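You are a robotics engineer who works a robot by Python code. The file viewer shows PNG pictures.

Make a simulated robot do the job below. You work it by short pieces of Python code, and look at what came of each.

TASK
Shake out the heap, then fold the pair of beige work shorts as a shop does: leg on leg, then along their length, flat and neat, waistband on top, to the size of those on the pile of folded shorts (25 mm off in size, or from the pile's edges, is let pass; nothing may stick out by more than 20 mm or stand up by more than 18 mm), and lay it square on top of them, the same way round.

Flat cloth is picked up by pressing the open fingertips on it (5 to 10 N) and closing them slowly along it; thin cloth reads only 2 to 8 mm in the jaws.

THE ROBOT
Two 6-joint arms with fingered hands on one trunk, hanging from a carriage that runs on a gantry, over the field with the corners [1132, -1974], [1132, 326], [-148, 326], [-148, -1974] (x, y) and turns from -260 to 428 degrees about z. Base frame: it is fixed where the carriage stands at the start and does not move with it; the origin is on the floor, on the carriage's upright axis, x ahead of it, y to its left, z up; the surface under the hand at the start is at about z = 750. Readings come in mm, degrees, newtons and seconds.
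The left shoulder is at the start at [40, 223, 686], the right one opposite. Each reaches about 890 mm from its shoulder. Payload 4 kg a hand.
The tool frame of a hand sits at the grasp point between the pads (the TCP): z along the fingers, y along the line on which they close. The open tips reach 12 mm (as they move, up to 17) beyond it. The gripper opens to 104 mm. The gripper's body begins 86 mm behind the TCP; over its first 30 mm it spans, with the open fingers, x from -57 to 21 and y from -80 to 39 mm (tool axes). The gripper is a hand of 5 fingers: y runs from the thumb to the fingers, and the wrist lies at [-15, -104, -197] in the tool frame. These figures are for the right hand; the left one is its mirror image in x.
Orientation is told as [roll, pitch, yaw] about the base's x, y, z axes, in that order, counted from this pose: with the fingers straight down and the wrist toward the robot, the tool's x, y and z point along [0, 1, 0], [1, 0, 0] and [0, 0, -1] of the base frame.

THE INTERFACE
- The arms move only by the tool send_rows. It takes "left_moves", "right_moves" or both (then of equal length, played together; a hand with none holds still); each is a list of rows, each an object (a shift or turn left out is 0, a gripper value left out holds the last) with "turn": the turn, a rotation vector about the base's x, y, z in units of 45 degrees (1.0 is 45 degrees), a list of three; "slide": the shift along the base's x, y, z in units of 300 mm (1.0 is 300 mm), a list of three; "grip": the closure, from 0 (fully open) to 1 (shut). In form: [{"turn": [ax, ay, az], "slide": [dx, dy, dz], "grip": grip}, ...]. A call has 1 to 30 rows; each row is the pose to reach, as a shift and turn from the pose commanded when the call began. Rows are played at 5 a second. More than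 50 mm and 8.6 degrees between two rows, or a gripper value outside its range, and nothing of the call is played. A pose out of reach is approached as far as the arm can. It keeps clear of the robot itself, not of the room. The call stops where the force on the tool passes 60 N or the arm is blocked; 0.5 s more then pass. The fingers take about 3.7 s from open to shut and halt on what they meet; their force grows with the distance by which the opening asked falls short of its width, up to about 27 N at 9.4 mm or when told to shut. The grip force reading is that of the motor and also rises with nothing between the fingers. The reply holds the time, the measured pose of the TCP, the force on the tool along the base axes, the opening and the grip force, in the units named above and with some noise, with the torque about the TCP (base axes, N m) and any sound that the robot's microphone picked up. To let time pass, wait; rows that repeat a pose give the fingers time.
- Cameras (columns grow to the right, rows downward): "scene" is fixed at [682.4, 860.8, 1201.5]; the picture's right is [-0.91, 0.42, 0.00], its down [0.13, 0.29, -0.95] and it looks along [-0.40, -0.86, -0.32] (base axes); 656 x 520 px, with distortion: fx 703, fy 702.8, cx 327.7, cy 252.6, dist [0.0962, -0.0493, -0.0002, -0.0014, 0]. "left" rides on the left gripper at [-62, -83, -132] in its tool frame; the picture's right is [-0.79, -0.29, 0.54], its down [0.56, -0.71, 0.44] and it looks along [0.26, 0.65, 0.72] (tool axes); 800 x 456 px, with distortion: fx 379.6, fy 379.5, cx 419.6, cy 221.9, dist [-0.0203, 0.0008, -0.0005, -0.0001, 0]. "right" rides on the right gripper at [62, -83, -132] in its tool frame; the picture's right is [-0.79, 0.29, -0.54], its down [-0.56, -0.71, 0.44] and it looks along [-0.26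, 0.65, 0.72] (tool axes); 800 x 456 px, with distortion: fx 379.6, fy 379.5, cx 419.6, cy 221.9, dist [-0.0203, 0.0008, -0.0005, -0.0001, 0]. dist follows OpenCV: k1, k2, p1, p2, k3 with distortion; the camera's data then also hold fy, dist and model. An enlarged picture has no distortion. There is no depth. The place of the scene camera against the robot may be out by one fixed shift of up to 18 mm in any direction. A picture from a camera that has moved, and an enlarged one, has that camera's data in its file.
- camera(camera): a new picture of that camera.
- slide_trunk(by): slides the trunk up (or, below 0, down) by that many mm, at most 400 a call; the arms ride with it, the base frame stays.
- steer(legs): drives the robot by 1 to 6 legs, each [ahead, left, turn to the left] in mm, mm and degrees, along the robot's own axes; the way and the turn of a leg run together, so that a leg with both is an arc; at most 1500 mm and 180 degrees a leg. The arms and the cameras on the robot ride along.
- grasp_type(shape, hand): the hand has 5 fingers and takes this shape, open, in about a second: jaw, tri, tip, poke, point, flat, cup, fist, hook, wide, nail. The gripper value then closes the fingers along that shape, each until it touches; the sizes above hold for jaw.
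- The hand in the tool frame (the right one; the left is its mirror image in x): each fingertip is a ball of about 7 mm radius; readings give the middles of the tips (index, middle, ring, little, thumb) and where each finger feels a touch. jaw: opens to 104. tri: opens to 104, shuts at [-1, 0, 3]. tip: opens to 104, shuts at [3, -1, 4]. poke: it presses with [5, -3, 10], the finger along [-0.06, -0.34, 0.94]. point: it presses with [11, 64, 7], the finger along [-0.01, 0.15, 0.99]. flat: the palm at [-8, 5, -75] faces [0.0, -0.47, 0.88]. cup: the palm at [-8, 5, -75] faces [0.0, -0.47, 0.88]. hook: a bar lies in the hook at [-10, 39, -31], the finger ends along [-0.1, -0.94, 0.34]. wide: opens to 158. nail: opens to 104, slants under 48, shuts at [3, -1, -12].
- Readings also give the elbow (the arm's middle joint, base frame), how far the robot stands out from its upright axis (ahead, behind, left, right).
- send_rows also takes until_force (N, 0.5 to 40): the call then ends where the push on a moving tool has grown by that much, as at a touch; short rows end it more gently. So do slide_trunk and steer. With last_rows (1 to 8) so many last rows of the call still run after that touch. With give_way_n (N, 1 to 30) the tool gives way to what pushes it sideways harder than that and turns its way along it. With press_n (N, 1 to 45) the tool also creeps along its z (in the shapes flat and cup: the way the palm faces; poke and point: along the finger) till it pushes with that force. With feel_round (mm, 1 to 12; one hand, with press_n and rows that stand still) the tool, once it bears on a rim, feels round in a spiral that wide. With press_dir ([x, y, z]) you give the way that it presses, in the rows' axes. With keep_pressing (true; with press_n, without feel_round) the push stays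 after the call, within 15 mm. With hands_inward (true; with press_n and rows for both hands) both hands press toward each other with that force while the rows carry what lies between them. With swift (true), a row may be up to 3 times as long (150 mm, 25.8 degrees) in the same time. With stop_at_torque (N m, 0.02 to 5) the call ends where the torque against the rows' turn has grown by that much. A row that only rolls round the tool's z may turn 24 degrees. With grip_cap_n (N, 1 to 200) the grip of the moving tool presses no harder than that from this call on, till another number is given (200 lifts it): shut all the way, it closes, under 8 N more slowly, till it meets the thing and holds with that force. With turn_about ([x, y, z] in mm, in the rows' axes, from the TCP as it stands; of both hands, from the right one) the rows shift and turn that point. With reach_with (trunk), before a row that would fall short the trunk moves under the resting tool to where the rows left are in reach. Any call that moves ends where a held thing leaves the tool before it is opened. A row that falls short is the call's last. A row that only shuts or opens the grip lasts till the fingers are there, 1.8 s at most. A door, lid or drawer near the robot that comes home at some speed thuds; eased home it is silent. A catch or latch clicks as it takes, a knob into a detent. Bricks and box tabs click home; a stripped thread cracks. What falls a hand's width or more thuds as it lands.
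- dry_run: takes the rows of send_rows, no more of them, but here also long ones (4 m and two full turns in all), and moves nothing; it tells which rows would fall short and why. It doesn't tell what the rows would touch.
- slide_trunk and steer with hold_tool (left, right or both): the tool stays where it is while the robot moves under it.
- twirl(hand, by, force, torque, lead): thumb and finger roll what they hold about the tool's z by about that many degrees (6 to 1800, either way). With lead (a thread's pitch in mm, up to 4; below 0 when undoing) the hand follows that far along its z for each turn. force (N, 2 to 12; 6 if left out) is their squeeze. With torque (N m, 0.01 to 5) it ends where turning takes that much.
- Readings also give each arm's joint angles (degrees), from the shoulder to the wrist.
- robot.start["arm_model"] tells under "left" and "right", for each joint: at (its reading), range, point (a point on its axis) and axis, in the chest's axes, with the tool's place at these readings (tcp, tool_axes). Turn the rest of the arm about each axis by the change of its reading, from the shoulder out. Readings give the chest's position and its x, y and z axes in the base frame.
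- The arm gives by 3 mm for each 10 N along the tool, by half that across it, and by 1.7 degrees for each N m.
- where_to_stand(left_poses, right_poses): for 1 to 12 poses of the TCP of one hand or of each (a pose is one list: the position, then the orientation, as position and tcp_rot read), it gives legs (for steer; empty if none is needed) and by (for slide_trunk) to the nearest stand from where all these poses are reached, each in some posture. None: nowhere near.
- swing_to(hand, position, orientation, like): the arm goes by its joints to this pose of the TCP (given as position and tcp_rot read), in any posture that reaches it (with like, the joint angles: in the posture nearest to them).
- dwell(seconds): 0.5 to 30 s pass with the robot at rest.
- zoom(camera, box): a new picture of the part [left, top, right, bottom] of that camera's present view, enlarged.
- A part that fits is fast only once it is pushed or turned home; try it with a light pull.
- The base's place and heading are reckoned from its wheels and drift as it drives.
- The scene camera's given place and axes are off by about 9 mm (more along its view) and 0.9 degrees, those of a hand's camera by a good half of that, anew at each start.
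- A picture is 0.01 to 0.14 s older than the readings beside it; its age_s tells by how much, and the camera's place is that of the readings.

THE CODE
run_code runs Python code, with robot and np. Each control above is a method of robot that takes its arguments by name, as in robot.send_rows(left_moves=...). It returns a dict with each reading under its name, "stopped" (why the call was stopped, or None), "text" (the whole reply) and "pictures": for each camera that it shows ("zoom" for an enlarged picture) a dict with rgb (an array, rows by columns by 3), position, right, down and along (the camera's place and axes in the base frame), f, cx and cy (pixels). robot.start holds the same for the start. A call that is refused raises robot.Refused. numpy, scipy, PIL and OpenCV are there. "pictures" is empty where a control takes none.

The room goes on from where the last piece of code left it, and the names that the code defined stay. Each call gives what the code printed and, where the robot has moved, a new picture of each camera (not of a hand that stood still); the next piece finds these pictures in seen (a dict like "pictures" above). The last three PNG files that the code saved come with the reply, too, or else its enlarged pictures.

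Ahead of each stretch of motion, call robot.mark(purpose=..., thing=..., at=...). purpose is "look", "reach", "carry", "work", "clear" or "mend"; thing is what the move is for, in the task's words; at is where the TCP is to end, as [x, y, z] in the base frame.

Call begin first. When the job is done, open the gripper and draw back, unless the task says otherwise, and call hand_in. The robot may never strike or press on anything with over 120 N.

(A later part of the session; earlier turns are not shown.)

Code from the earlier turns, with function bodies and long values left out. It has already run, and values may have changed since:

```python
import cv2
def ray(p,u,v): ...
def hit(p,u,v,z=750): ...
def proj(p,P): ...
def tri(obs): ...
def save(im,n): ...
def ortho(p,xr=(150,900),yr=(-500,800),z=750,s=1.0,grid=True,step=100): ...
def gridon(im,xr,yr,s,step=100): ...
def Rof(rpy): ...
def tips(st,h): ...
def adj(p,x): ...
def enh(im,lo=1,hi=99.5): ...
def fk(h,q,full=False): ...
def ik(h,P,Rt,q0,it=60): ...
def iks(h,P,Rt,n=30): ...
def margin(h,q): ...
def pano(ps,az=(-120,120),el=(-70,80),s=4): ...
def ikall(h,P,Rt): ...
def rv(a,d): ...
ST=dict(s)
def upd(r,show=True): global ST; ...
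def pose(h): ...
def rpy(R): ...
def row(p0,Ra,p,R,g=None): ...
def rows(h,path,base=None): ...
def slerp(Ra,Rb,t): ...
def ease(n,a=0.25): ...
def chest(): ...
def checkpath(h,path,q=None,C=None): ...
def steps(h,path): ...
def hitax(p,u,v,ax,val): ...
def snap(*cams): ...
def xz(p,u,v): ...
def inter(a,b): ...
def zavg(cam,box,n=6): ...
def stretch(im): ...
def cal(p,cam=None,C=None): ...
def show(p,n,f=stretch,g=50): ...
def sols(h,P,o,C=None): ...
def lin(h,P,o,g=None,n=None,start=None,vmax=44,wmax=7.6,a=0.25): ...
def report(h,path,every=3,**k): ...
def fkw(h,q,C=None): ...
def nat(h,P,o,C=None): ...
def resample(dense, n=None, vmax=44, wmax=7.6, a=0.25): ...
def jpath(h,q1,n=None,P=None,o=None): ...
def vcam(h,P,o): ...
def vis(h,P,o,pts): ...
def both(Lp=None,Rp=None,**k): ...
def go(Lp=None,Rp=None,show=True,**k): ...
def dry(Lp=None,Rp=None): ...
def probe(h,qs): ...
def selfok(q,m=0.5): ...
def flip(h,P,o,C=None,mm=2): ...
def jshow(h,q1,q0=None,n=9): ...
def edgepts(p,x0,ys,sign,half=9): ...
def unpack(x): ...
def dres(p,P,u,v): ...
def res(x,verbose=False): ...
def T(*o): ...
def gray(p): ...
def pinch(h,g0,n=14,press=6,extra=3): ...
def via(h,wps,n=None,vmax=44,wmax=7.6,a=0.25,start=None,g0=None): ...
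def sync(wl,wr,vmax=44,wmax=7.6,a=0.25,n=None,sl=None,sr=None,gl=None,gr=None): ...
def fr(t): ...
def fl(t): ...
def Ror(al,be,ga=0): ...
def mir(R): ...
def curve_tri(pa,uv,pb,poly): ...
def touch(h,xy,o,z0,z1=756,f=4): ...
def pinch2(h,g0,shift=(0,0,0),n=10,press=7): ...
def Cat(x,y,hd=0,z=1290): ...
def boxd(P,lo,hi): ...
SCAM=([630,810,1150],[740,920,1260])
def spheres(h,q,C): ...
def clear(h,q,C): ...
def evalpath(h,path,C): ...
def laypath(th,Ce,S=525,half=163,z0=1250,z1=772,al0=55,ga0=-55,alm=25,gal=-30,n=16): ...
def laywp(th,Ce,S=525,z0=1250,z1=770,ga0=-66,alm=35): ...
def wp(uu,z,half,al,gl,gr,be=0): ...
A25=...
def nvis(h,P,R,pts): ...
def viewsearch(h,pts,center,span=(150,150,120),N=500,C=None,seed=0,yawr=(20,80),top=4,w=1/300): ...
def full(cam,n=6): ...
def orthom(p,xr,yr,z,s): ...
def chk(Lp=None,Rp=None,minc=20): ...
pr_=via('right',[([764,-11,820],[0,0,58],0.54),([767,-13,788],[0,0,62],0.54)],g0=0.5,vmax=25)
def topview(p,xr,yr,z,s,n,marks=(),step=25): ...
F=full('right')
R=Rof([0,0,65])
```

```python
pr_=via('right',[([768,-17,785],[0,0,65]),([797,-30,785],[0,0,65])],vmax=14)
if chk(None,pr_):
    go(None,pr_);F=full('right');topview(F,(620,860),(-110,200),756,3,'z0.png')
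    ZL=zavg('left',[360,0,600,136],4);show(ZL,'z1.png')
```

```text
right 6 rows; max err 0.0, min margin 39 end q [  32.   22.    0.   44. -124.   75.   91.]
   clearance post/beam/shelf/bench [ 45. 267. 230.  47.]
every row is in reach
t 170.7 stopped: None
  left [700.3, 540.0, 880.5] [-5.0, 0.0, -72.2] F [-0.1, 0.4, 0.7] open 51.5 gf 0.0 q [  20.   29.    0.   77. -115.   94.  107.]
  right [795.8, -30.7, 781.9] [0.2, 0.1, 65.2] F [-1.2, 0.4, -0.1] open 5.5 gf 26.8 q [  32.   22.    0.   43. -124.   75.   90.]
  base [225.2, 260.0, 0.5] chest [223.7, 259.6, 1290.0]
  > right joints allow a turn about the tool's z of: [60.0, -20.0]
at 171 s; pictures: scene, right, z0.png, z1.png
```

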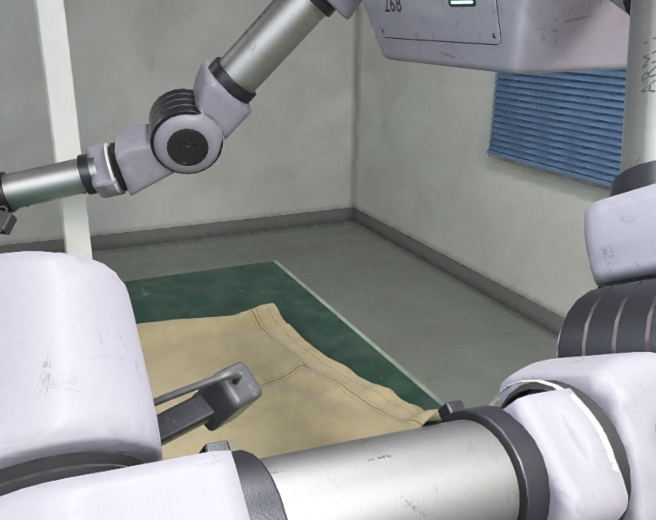

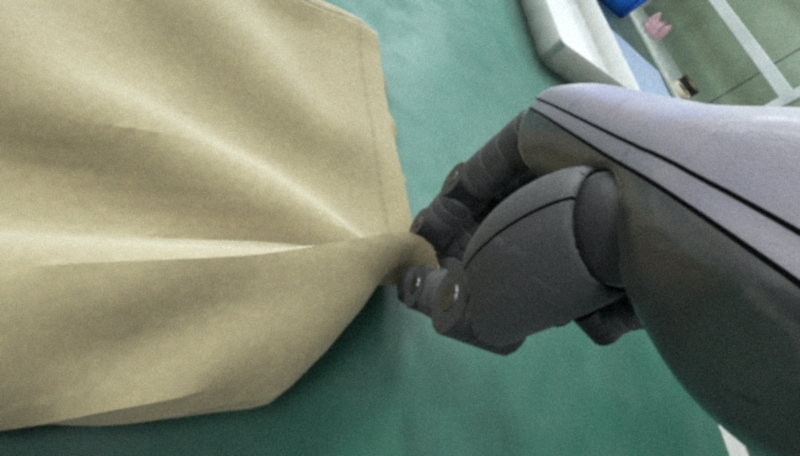

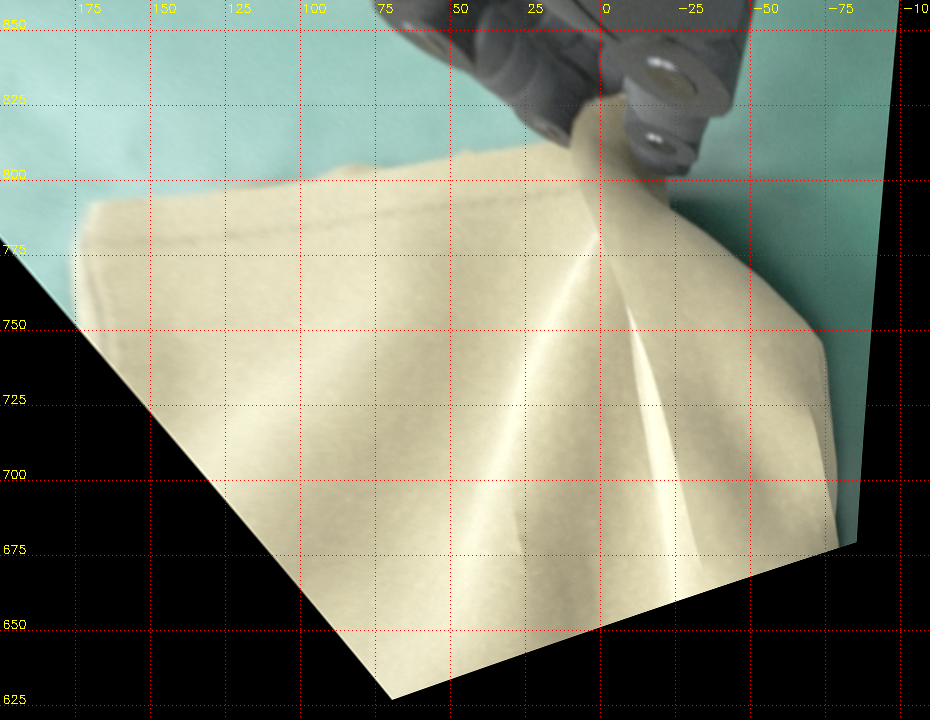

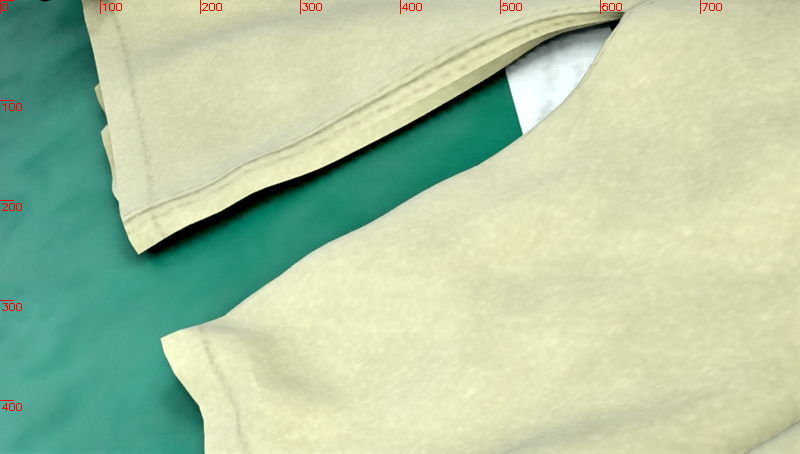

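```python
R=Rof([0,0,72]);dv=R[:,1]
P=np.array([795,-37,765.5])
path=[(np.array([796,-35,774.]),Rof([0,0,68]),1.0),(P,R,1.0)]+[(P-dv*24*t,R,1-0.5*t) for t in np.linspace(0,1,9)[1:]]
e=path[-1][0]
path+=[(e+[0,0,10],R,.5),(e+[-3,3,30],R,.5),(e+[-12,18,60],Rof([0,0,66]),.5),(e+[-25,40,90],Rof([0,0,60]),.5),(e+[-30,50,102],Rof([0,0,57]),.5)]
if chk(None,path):
    robot.mark(purpose='clear',thing='right hem corner of the beige work shorts',at=[float(x) for x in path[-1][0]])
    go(None,path);F=full('right');topview(F,(600,860),(-110,220),756,2.8,'z0.png')
```

```text
right 15 rows; max err 0.0, min margin 29 end q [  21.   26.    0.   76. -123.   81.  117.]
   clearance post/beam/shelf/bench [ 27. 260. 231.  44.]
every row is in reach
t 174.3 stopped: None
  left [700.3, 540.0, 880.4] [-5.1, 0.0, -72.2] F [-0.3, 0.6, 0.6] open 51.5 gf 0.1 q [  20.   29.    0.   77. -115.   94.  107.]
  right [756.6, -10.5, 867.1] [-0.1, 0.4, 56.8] F [-0.2, -0.5, -0.5] open 51.5 gf 0.1 q [  21.   26.    0.   76. -123.   81.  117.]
  base [225.2, 260.0, 0.5] chest [223.7, 259.6, 1290.0]
  > right joints allow a turn about the tool's z of: [40.0, -70.0]
at 174 s; pictures: scene, right, z0.png
```

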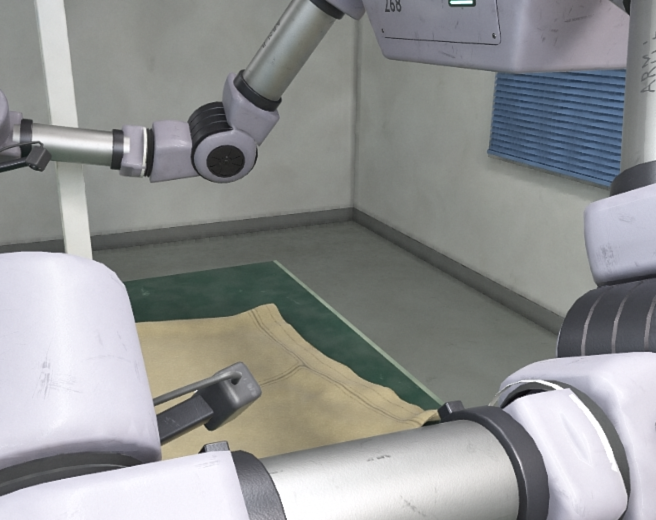

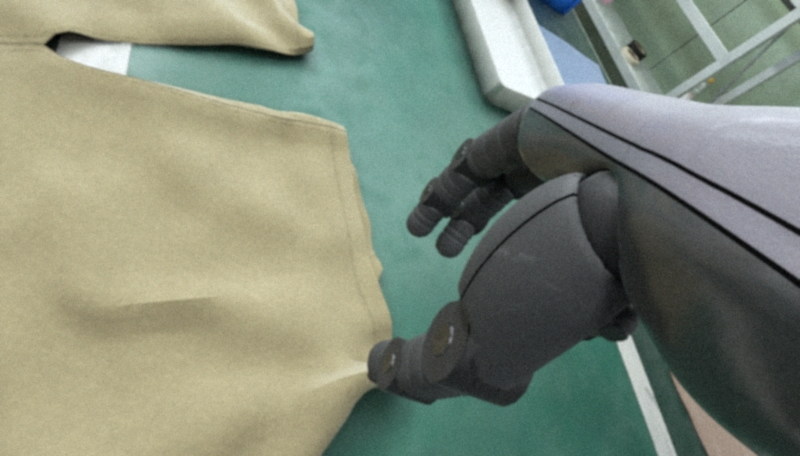

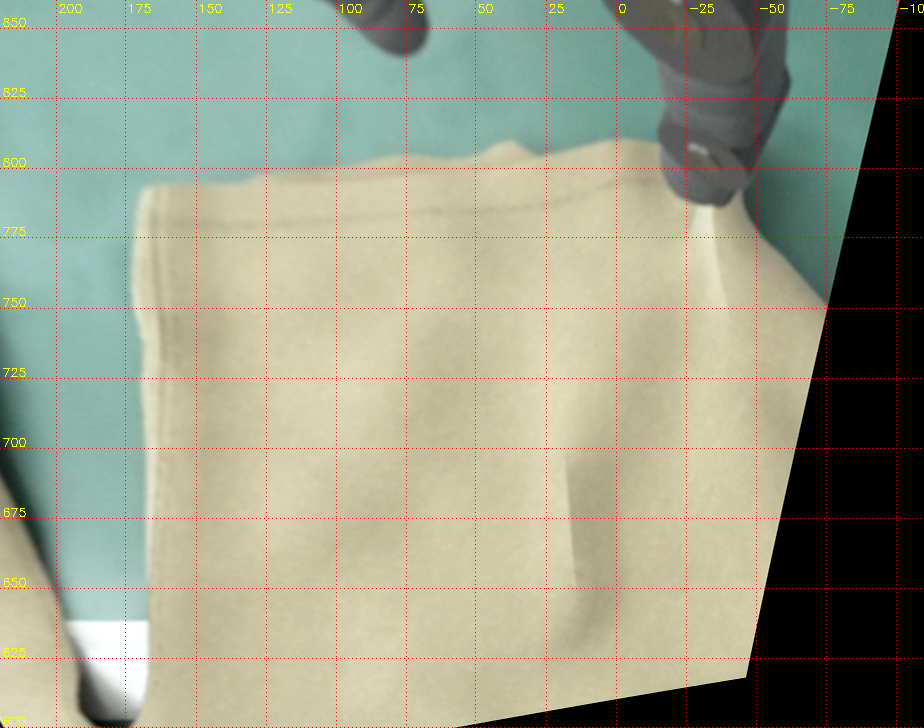

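```python
ptsG=np.array([[815,-70,755],[810,0,755],[750,-78,755],[650,-100,755],[790,-45,765]])
for P,o in(([700,10,900],[0,0,22]),([680,20,900],[0,0,25]),([700,20,930],[0,0,20]),([740,0,900],[0,0,18]),([720,10,880],[0,0,15])):
    q=flip('right',P,o);print(P,o,q,None if q is None else round(clear('right',q,chest())[0]),vis('right',P,o,ptsG))
```

```text
[700, 10, 900] [0, 0, 22] [   6.1   31.     0.   108.1 -139.3   75.2  168.7] 68 [(460, 340, 'X'), (410, 284, 'ok'), (427, 401, 'X'), (361, 551, 'X'), (435, 334, 'X')]
[680, 20, 900] [0, 0, 25] [   3.5   31.7    0.   111.3 -137.8   75.3  167.7] 74 [(479, 343, 'X'), (432, 287, 'ok'), (447, 400, 'X'), (383, 539, 'X'), (456, 336, 'X')]
[700, 20, 930] [0, 0, 20] None None [(447, 349, 'X'), (398, 298, 'ok'), (416, 409, 'X'), (357, 549, 'X'), (422, 346, 'X')]
[740, 0, 900] [0, 0, 18] [  11.9   28.1    0.   101.4 -142.9   75.6  168.6] 68 [(429, 353, 'X'), (371, 297, 'ok'), (392, 426, 'X'), (319, 605, 'X'), (399, 351, 'X')]
[720, 10, 880] [0, 0, 15] None None [(460, 333, 'X'), (400, 279, 'ok'), (431, 404, 'X'), (378, 579, 'X'), (433, 331, 'X')]
at 174 s; pictures: none, as the robot has not moved
```

```python
print('B',T((A25['left'],523,337),(A25['scene'],444,413)),T((A25['left'],523,337),(A25['right'],449,55)),'A',T((A25['left'],377,60),(A25['right'],320,320),(A25['scene'],277,304)))
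def qq(h,P,o,C):
    q=flip(h,P,o,C,mm=0);return None if q is None else (q[[0,1,3,4,5,6]].round(0).astype(int).tolist(),round(clear(h,q,C)[0]))
for st_ in((150,322,12),(120,322,12),(140,322,18),(130,322,8)):
    C=Cat(*st_);print(st_,[qq('right',[298,292,z],[0,0,y],C) for y in(85,100) for z in(762,850)])
for st_ in((230,322,-30),(240,322,-34),(240,300,-30)):
    C=Cat(*st_);print(st_)
    print('  R mid',qq('right',[322,195,840],[0,0,80],C),qq('right',[322,195,840],[0,0,60],C),' R end',qq('right',[368,-28,768],[0,0,95],C),qq('right',[368,-28,768],[0,0,75],C))
    print('  L start',qq('left',[722,378,762],[0,0,-80],C),' L apex',qq('left',[755,200,880],[0,0,-80],C),' L end',qq('left',[780,30,768],[0,0,-80],C),qq('left',[800,-50,768],[0,0,-80],C))
```

```text
B ([280.0, 301.0, 765.0], [2.0, 2.0]) ([280.0, 304.0, 769.0], [2.3, 2.3]) A ([348.0, -52.0, 774.0], [1.3, 0.8, 0.9])
(150, 322, 12) [([-45, -3, 121, -144, 70, 94], 401), ([-46, -3, 138, -146, 83, 103], 396), ([-40, -2, 120, -144, 81, 85], 388), ([-40, -3, 136, -145, 95, 93], 384)]
(120, 322, 12) [([-39, -1, 119, -143, 72, 97], 399), ([-39, -1, 136, -145, 86, 107], 393), ([-34, 0, 117, -143, 83, 87], 387), ([-33, -1, 133, -143, 97, 97], 383)]
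(140, 322, 18) [([-46, 2, 121, -141, 64, 100], 397), ([-47, 4, 139, -144, 76, 112], 391), ([-41, 3, 120, -140, 76, 91], 385), ([-41, 4, 137, -141, 88, 102], 382)]
(130, 322, 8) [([-39, -4, 119, -146, 75, 93], 402), ([-40, -6, 136, -148, 90, 101], 397), ([-34, -4, 117, -146, 87, 83], 389), ([-34, -6, 133, -147, 101, 91], 385)]
(230, 322, -30)
  R mid ([-32, -5, 131, -148, 111, 76], 337) ([-38, -2, 134, -144, 95, 92], 369)  R end ([-2, 22, 90, -126, 109, 60], 161) ([-8, 27, 93, -118, 94, 76], 193)
  L start ([-7, 33, 87, -114, 60, 117], 560)  L apex ([17, 13, 92, -140, 84, 134], 398)  L end ([37, -6, 39, -152, 53, 120], 260) None
(240, 322, -34)
  R mid ([-32, -8, 131, -152, 114, 71], 342) ([-38, -4, 133, -146, 98, 88], 373)  R end ([0, 19, 90, -131, 112, 57], 161) ([-5, 23, 93, -122, 98, 74], 193)
  L start ([-14, 39, 91, -109, 53, 120], 560)  L apex ([13, 18, 97, -136, 81, 139], 398)  L end ([32, -2, 49, -152, 57, 124], 260) None
(240, 300, -30)
  R mid None ([-44, -7, 135, -148, 94, 87], 375)  R end ([-6, 21, 94, -127, 108, 61], 159) ([-11, 26, 97, -119, 94, 78], 193)
  L start ([-11, 37, 89, -110, 58, 116], 560)  L apex ([14, 16, 95, -137, 84, 135], 398)  L end ([31, -4, 49, -152, 58, 121], 260) None
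at 174 s; pictures: none, as the robot has not moved
```

```python
C1=Cat(135,322,8);C2=Cat(232,322,-31)
def carry(P,R,Cf,Ct):
    M=Ct[1]@Cf[1].T;return M@(np.array(P,float)-Cf[0])+Ct[0],M@(Rof(R) if len(np.shape(R))==1 else R)
tR=carry([310,262,865],[0,0,85],C1,chest());tL=carry([690,410,900],[0,0,-75],C2,chest());print(tR[0],rpy(tR[1]),tL[0],rpy(tL[1]),carry(*tL,chest(),C1)[0])
pl_,pr_=sync([([650,545,895],[-2,0,-58]),tL],[([600,90,900],[0,0,62]),tR])
if chk(pl_,pr_):
    robot.mark(purpose='reach',thing='left waistband corner of the beige work shorts',at=[310,262,865])
    go(pl_,pr_,show=False)
    def steer_to(x,y,hd,**k):
        c,Rc=chest();h0=np.degrees(np.arctan2(Rc[1,0],Rc[0,0]));dth=hd-h0;d=Rc.T@(np.array([x,y,c[2]])-c)
        t=np.radians(dth)
        if abs(t)>1e-4: d[:2]=np.linalg.solve(np.array([[np.sin(t),-(1-np.cos(t))],[1-np.cos(t),np.sin(t)]])/t,d[:2])
        print('leg',d[:2],dth);return upd(robot.steer(legs=[[float(d[0]),float(d[1]),float(dth)]],**k))
    print(ST['chest axes'],ST['robot x, y, heading'])
```

```text
[389.2 176.9 865. ] [ 0.   0.  77.4] [569.  573.1 900. ] [  0.    0.  -43.6] [435.6 678.6 900. ]
left 12 rows; max err 0.0, min margin 21 end q [ -23.   68.    0.  114. -101.   43.  149.]
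   clearance post/beam/shelf/bench [723. 269. 233. 158.]
right 12 rows; max err 0.0, min margin 6 end q [ -37.    7.    0.  138. -139.   88.  111.]
   clearance post/beam/shelf/bench [ 46. 267. 231. 143.]
every row is in reach
[[1.0, 0.0063, 0.0], [-0.0063, 1.0, 0.0], [0.0, 0.0, 1.0]] [225.2, 260.0, 0.5]
at 177 s; pictures: scene, right, left
```

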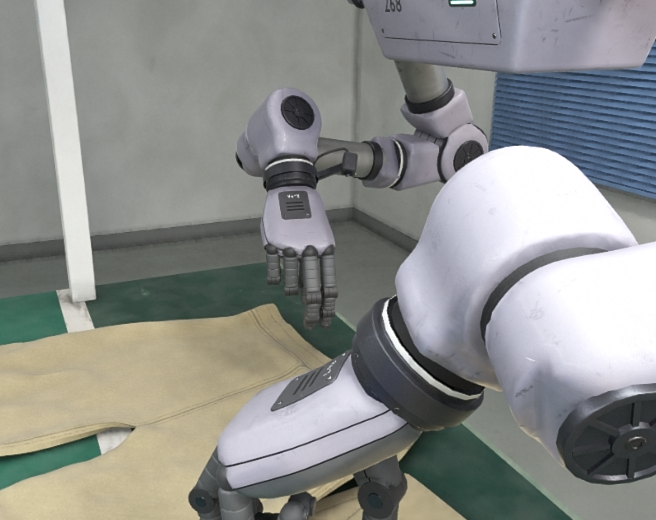

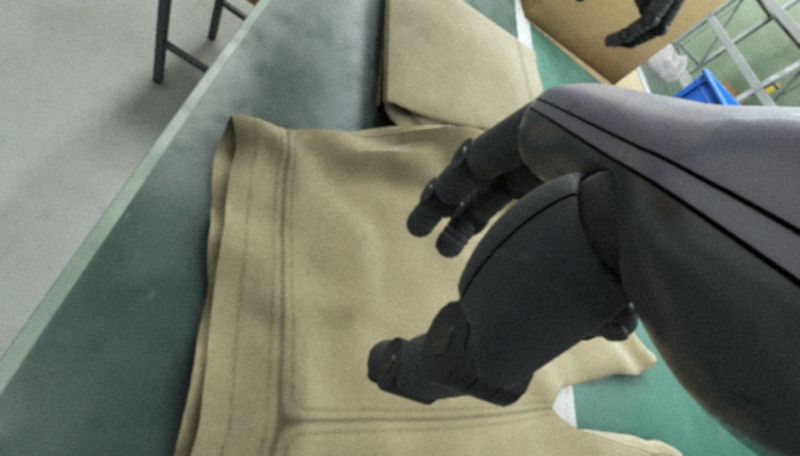

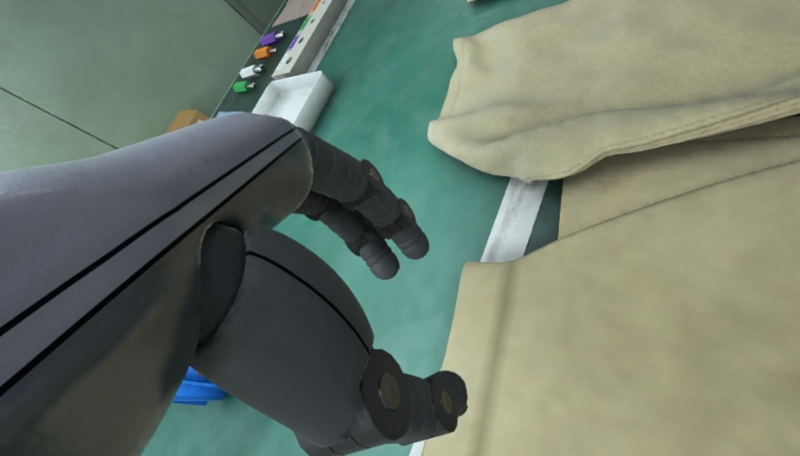

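```python
FL28,FR28=full('left'),full('right')
steer_to(135,321,8)
FL29,FR29=full('left'),full('right')
topview(FR29,(250,450),(180,400),762,4,'z0.png')
topview(FL29,(320,700),(340,740),778,2,'z1.png',step=50)
```

```text
leg [-84.2  67.8] 7.6390413644997865
t 178.4 stopped: None
  left [434.6, 677.2, 899.8] [0.0, 0.0, -36.0] F [-0.5, 0.3, 0.5] open 51.5 gf 0.0 q [ -24.   68.    0.  114. -101.   43.  149.]
  right [310.6, 260.4, 865.5] [0.0, -0.1, 85.2] F [0.1, -0.1, 0.0] open 51.5 gf 0.1 q [ -37.    7.    0.  138. -139.   88.  111.]
  base [132.3, 318.9, 8.0] chest [134.8, 320.2, 1290.0]
at 178 s; pictures: scene, right, left, z0.png, z1.png
```

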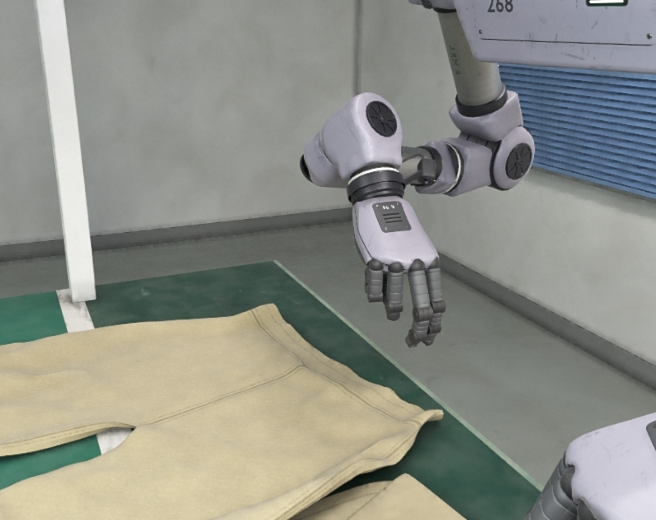

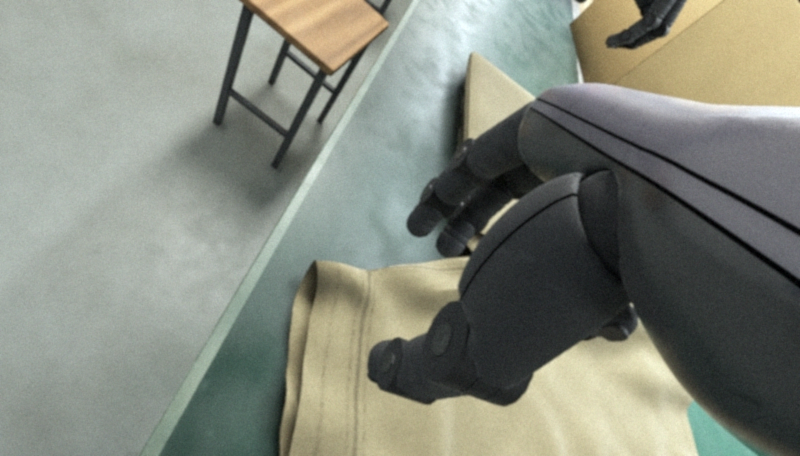

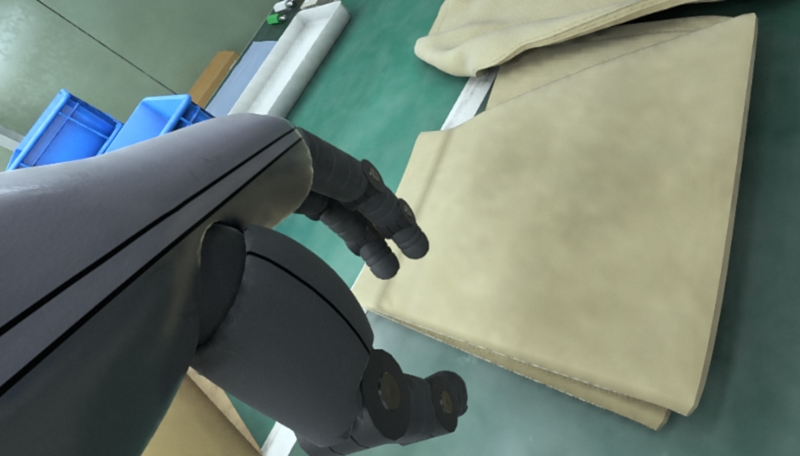

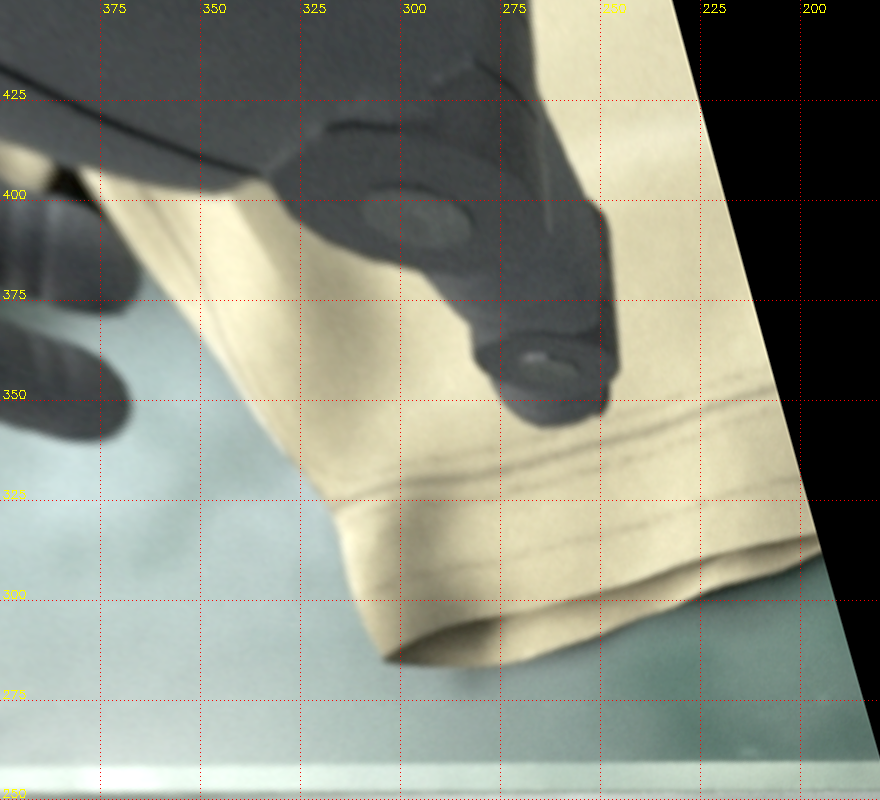

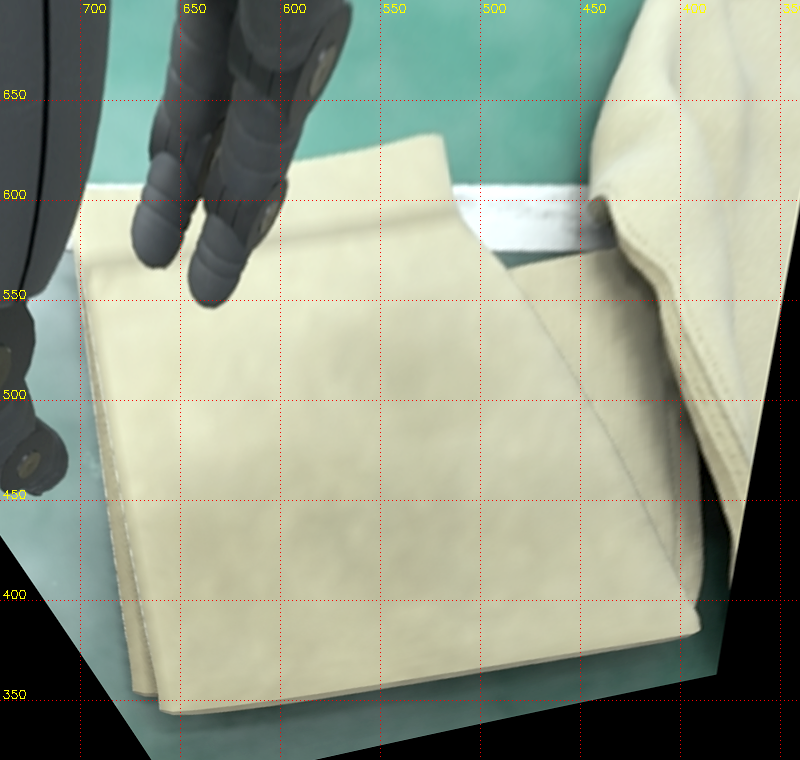

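```python
pr_=via('right',[([308,287,820],[0,0,98],0.54),([308,293,790],[0,0,103],0.54)],g0=0.5,vmax=25)
robot.mark(purpose='reach',thing='left waistband corner of the beige work shorts',at=[308,293,763])
if chk(None,pr_):
    go(None,pr_,show=False)
    touch('right',(308,293),[0,0,103],782);print(tips(ST,'right'))
    F=full('right');topview(F,(250,400),(220,380),757,5,'z0.png',tips(ST,'right')[[0,1,4]])
```

```text
right 5 rows; max err 0.0, min margin 8 end q [ -33.   -5.    0.  122. -148.   94.   83.]
   clearance post/beam/shelf/bench [364. 332. 277.  68.]
every row is in reach
t 181.9 stopped: stopped in row 6 (right hand): the force on the tool changed by as much as was asked; the commanded pose now lies on the row's line, as far along as the tool got
  left [434.5, 677.4, 899.8] [0.0, 0.0, -36.0] F [-0.4, 0.2, 0.3] open 51.5 gf 0.0 q [ -24.   68.    0.  114. -101.   43.  149.]
  right [308.6, 293.4, 764.0] [-0.1, 0.2, 103.1] F [-0.3, 0.1, 2.0] open 47.5 gf 0.0 q [ -32.   -5.    0.  117. -148.   90.   81.]
  base [132.0, 319.1, 8.0] chest [134.7, 320.3, 1290.0]
  > right joints allow a turn about the tool's z of: [40.0, -30.0]
  > stopped in row 6 (right hand): the force on the tool changed by as much as was asked; the commanded pose now lies on the row's line, as far along as the tool got
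[[293.4 321.2 759.8]
 [311.3 325.8 760.3]
 [335.4 292.7 818.5]
 [351.8 294.9 826.5]
 [316.  262.2 761.1]]
at 182 s; pictures: scene, right, z0.png
```

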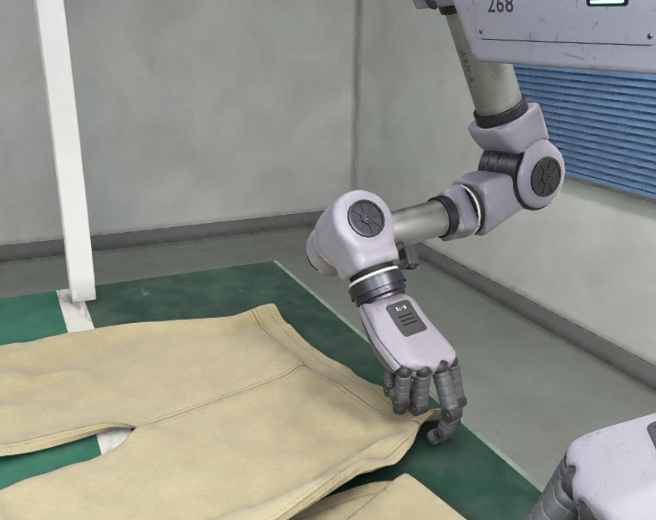

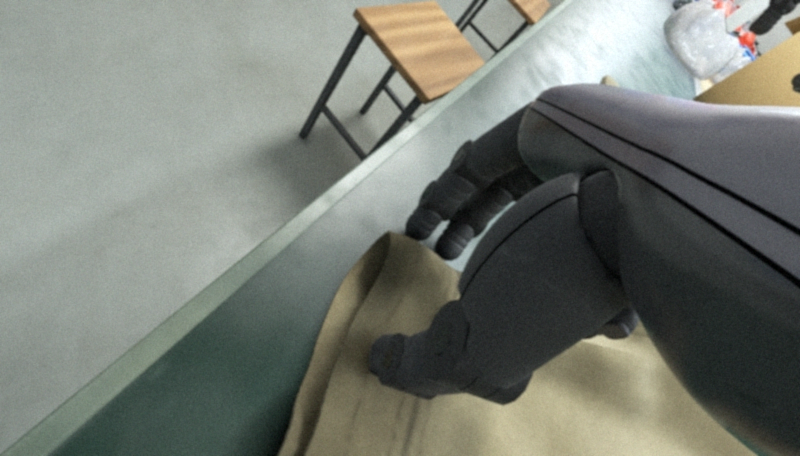

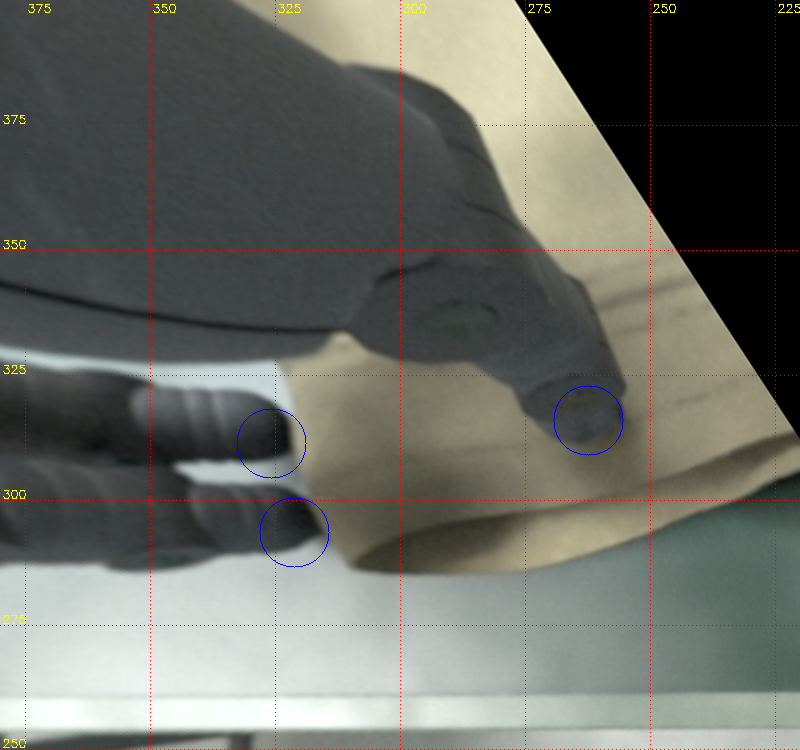

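```python
robot.mark(purpose='work',thing='left waistband corner of the beige work shorts',at=[325,195,840])
pinch2('right',0.54,(3,-15,0),n=9,press=6)
F=full('right',3);save(F['rgb'],'z0.png')
pr_=via('right',[([313,262,785],[0,0,100]),([328,195,838],[0,0,68])],vmax=22)
print(qq('right',[328,195,838],[0,0,68],C2))
if ST['right_gripper_force']>20 and ST['right_opening']>3 and chk(None,pr_):go(None,pr_)
```

```text
t 184.4 stopped: None
  left [434.5, 677.5, 899.8] [0.0, 0.0, -36.0] F [-0.4, 0.3, 0.3] open 51.5 gf 0.0 q [ -23.   68.    0.  114. -101.   43.  149.]
  right [311.5, 278.2, 764.3] [-0.1, 0.2, 103.1] F [-0.5, -0.7, 7.4] open 0.0 gf 22.7 q [ -32.   -1.    0.  117. -144.   89.   83.]
  base [132.0, 319.2, 8.0] chest [134.7, 320.4, 1290.0]
  > right joints allow a turn about the tool's z of: [60.0, -30.0]
[[4.1, 0.8, 3.0], [-10.1, 1.7, 3.9], [-26.0, -6.9, -54.4], [-42.5, -10.4, -62.2], [-0.5, -15.4, 3.1]]
([-34, -4, 132, -147, 103, 85], 352)
at 185 s; pictures: scene, right, z0.png
```

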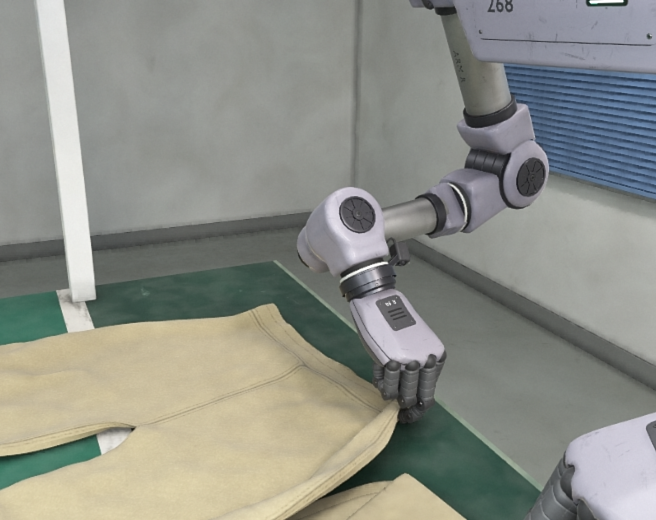

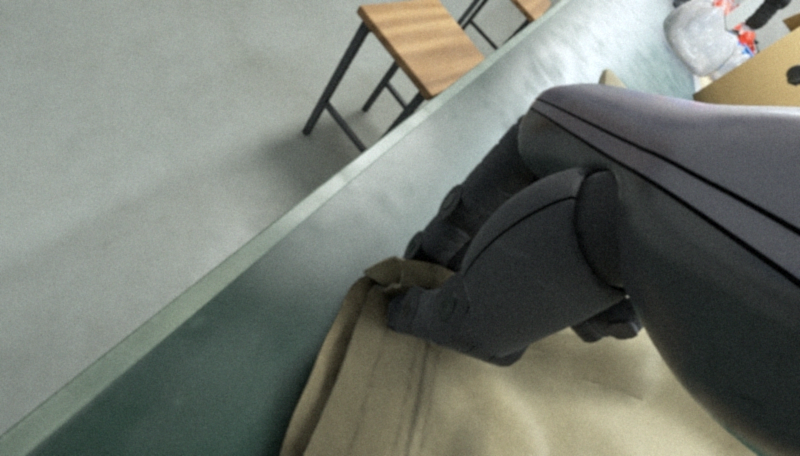

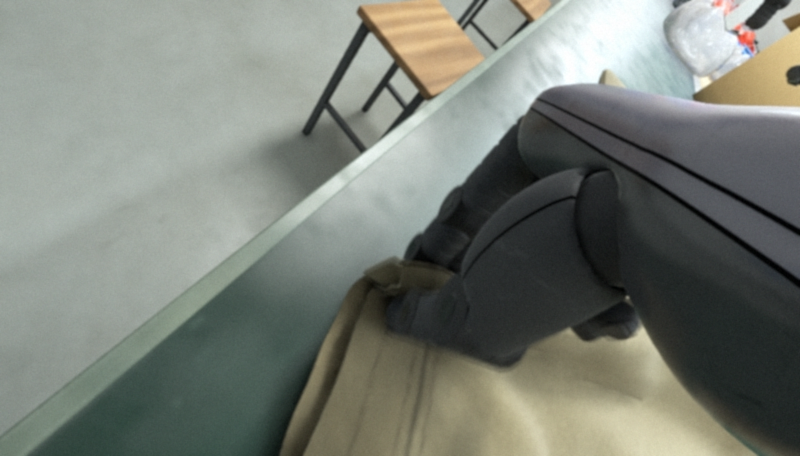

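```python
upd(robot.dwell(seconds=0.5));print(ST['right_fingertips'])
Z=zavg('right',[330,220,510,340],8);show(Z,'z0.png');Z=zavg('scene',[360,370,450,440],2);show(Z,'z1.png')
```

```text
t 185.3 stopped: None
  left [434.6, 677.2, 899.8] [0.0, 0.0, -36.0] F [-0.3, 0.1, 0.4] open 51.5 gf 0.0 q [ -24.   68.    0.  114. -101.   43.  149.]
  right [311.8, 277.2, 763.9] [-0.1, 0.2, 103.1] F [-0.5, -1.0, 6.4] open 0.0 gf 27.0 q [ -32.   -1.    0.  117. -144.   89.   83.]
  base [132.0, 319.2, 8.0] chest [134.8, 320.2, 1290.0]
[[5.7, 2.0, 4.6], [-10.3, 1.0, 2.8], [-26.1, -7.0, -62.6], [-42.0, -9.6, -68.5], [-0.8, -12.6, 3.9]]
at 185 s; pictures: scene, z0.png, z1.png
```

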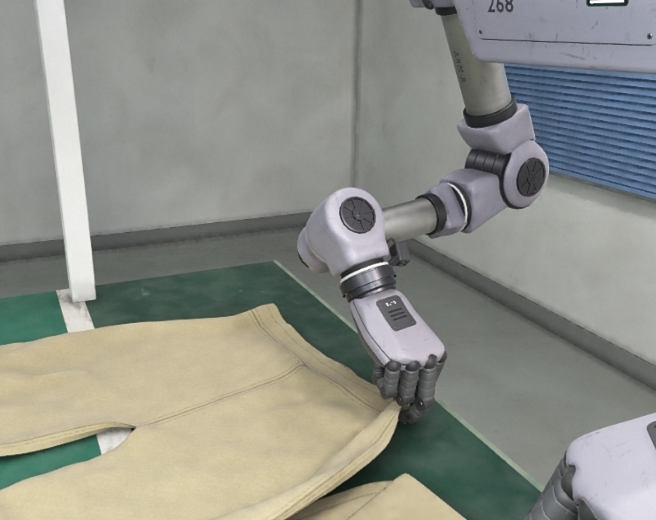

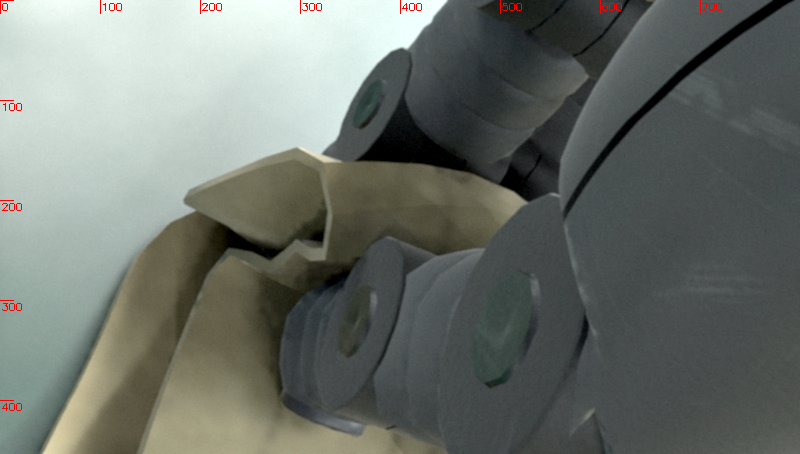

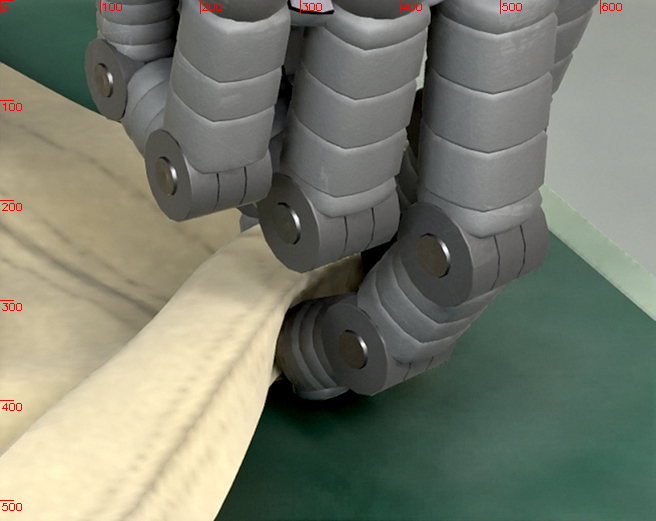

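```python
pr_=via('right',[([316,255,785],[0,0,100]),([330,195,836],[0,0,68])],vmax=22)
if chk(None,pr_):go(None,pr_)
# the turn of the carriage about the held corner
P,R=pose('right');ql=np.array(ST['left_joint angles'])
for t in np.linspace(0,1,6):
    C=Cat(135+97*t,320+2*t,8-39*t);S=spheres('left',ql,C);print(qq('right',P,R,C),fkw('left',ql,C)[0].round(0),round((boxd(S[:,:3],*SCAM)-S[:,3]).min()))
```

```text
right 7 rows; max err 0.0, min margin 11 end q [ -42.   31.    0.  133. -131.   59.  133.]
   clearance post/beam/shelf/bench [312. 332. 277.  48.]
every row is in reach
t 187.3 stopped: None
  left [434.5, 677.4, 899.9] [0.0, 0.0, -36.0] F [-0.5, 0.1, 0.3] open 51.5 gf 0.1 q [ -24.   68.    0.  114. -101.   43.  149.]
  right [330.0, 196.1, 834.4] [0.0, -0.3, 67.8] F [0.2, 0.5, -0.4] open 0.0 gf 26.5 q [ -43.   30.    0.  133. -131.   59.  132.]
  base [132.0, 319.1, 8.0] chest [134.7, 320.4, 1290.0]
  > right joints allow a turn about the tool's z of: [30.0, -60.0]
([-43, 30, 133, -131, 59, 132], 313) [435. 676. 900.] 203
([-39, 21, 132, -133, 70, 121], 319) [500. 632. 900.] 128
([-37, 13, 132, -135, 79, 111], 326) [559. 583. 900.] 81
([-36, 6, 131, -138, 88, 102], 334) [610. 529. 900.] 89
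([-35, 0, 131, -142, 95, 93], 343) [654. 471. 900.] 75
([-34, -5, 131, -147, 102, 84], 352) [689. 410. 900.] 41
at 187 s; pictures: scene, right
```

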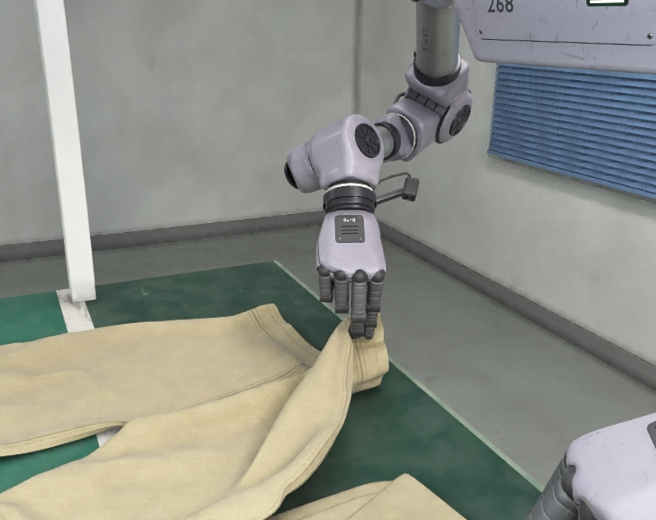

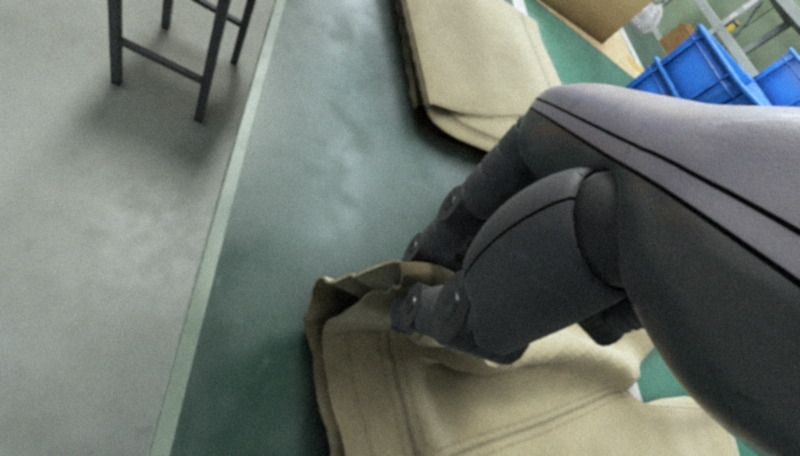

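```python
robot.mark(purpose='reach',thing='left hem of the beige work shorts',at=[689,403,900])
print(qq('right',*pose('right'),Cat(232,313,-31)))
steer_to(232,313,-31,hold_tool='right')
FL30=full('left');topview(FL30,(560,860),(130,480),760,2.6,'z0.png')
```

```text
([-36, -7, 131, -149, 102, 82], 354)
leg [98.7 12.3] -39.12848186091566
t 193.1 stopped: None
  left [689.3, 409.2, 899.8] [0.0, 0.0, -74.2] F [-0.1, 0.3, 0.4] open 51.5 gf 0.1 q [ -23.   68.    0.  114. -101.   43.  149.]
  right [332.5, 197.8, 833.7] [0.1, -0.2, 68.7] F [0.1, 0.0, -0.1] open 0.0 gf 27.6 q [ -36.   -7.    0.  131. -149.  102.   82.]
  base [232.0, 315.7, -30.2] chest [233.0, 314.2, 1290.0]
at 193 s; pictures: scene, left, z0.png
```

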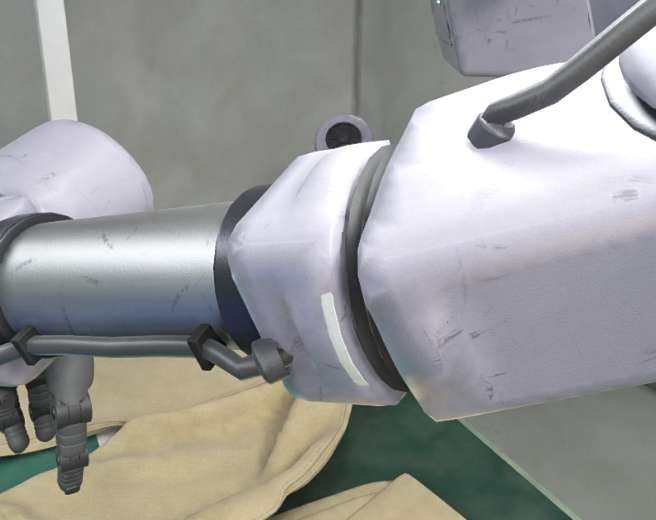

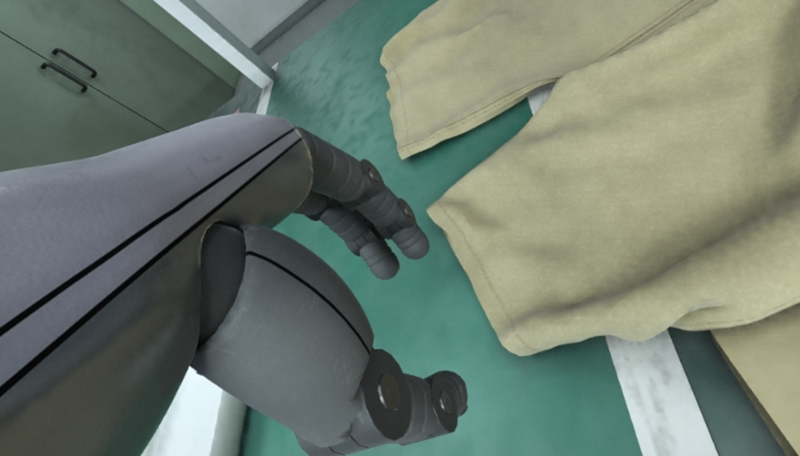

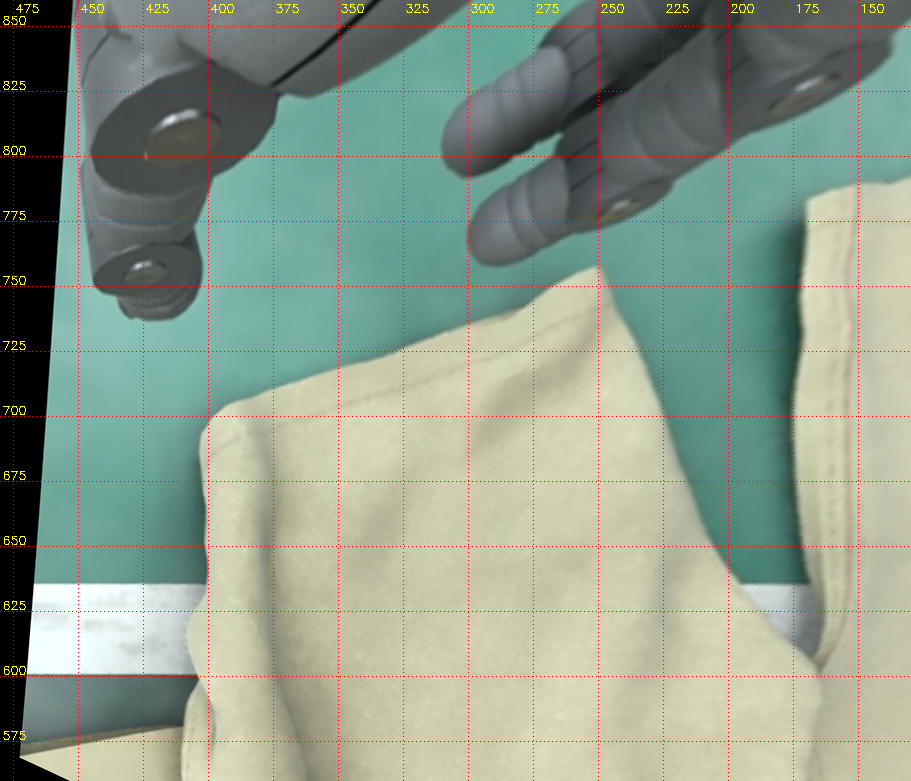

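```python
robot.mark(purpose='reach',thing='left hem of the beige work shorts',at=[680,384,763])
pl_=via('left',[([682,390,830],[0,0,-75],0.52),([680,384,792],[0,0,-75],0.52)],g0=0.5,vmax=28)
if chk(pl_):
    go(pl_,show=False)
    touch('left',(680,384),[0,0,-75],784);print(tips(ST,'left'))
    F=full('left');topview(F,(600,780),(290,450),757,5,'z0.png',tips(ST,'left')[[0,1,4]])
```

```text
left 5 rows; max err 0.0, min margin 25 end q [ -18.   40.    0.  102. -114.   54.  132.]
   clearance post/beam/shelf/bench [561. 177. 158.  70.]
every row is in reach
t 196.7 stopped: stopped in row 7 (left hand): the force on the tool changed by as much as was asked; the commanded pose now lies on the row's line, as far along as the tool got
  left [680.5, 383.7, 764.2] [-0.1, -0.1, -75.2] F [-0.3, 0.4, 1.8] open 50.0 gf 0.1 q [ -17.   36.    0.   97. -115.   53.  126.]
  right [332.8, 198.0, 833.7] [0.1, -0.2, 68.7] F [0.4, 0.2, -0.3] open 0.0 gf 27.1 q [ -36.   -7.    0.  131. -149.  102.   82.]
  base [232.0, 315.7, -30.2] chest [233.1, 314.3, 1290.0]
  > left joints allow a turn about the tool's z of: [90.0, -30.0]
  > stopped in row 7 (left hand): the force on the tool changed by as much as was asked; the commanded pose now lies on the row's line, as far along as the tool got
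[[681.3 350.1 760.5]
 [697.9 355.5 759.8]
 [703.8 397.  819.4]
 [719.  403.1 826.2]
 [671.9 414.5 760.9]]
at 197 s; pictures: scene, left, z0.png
```

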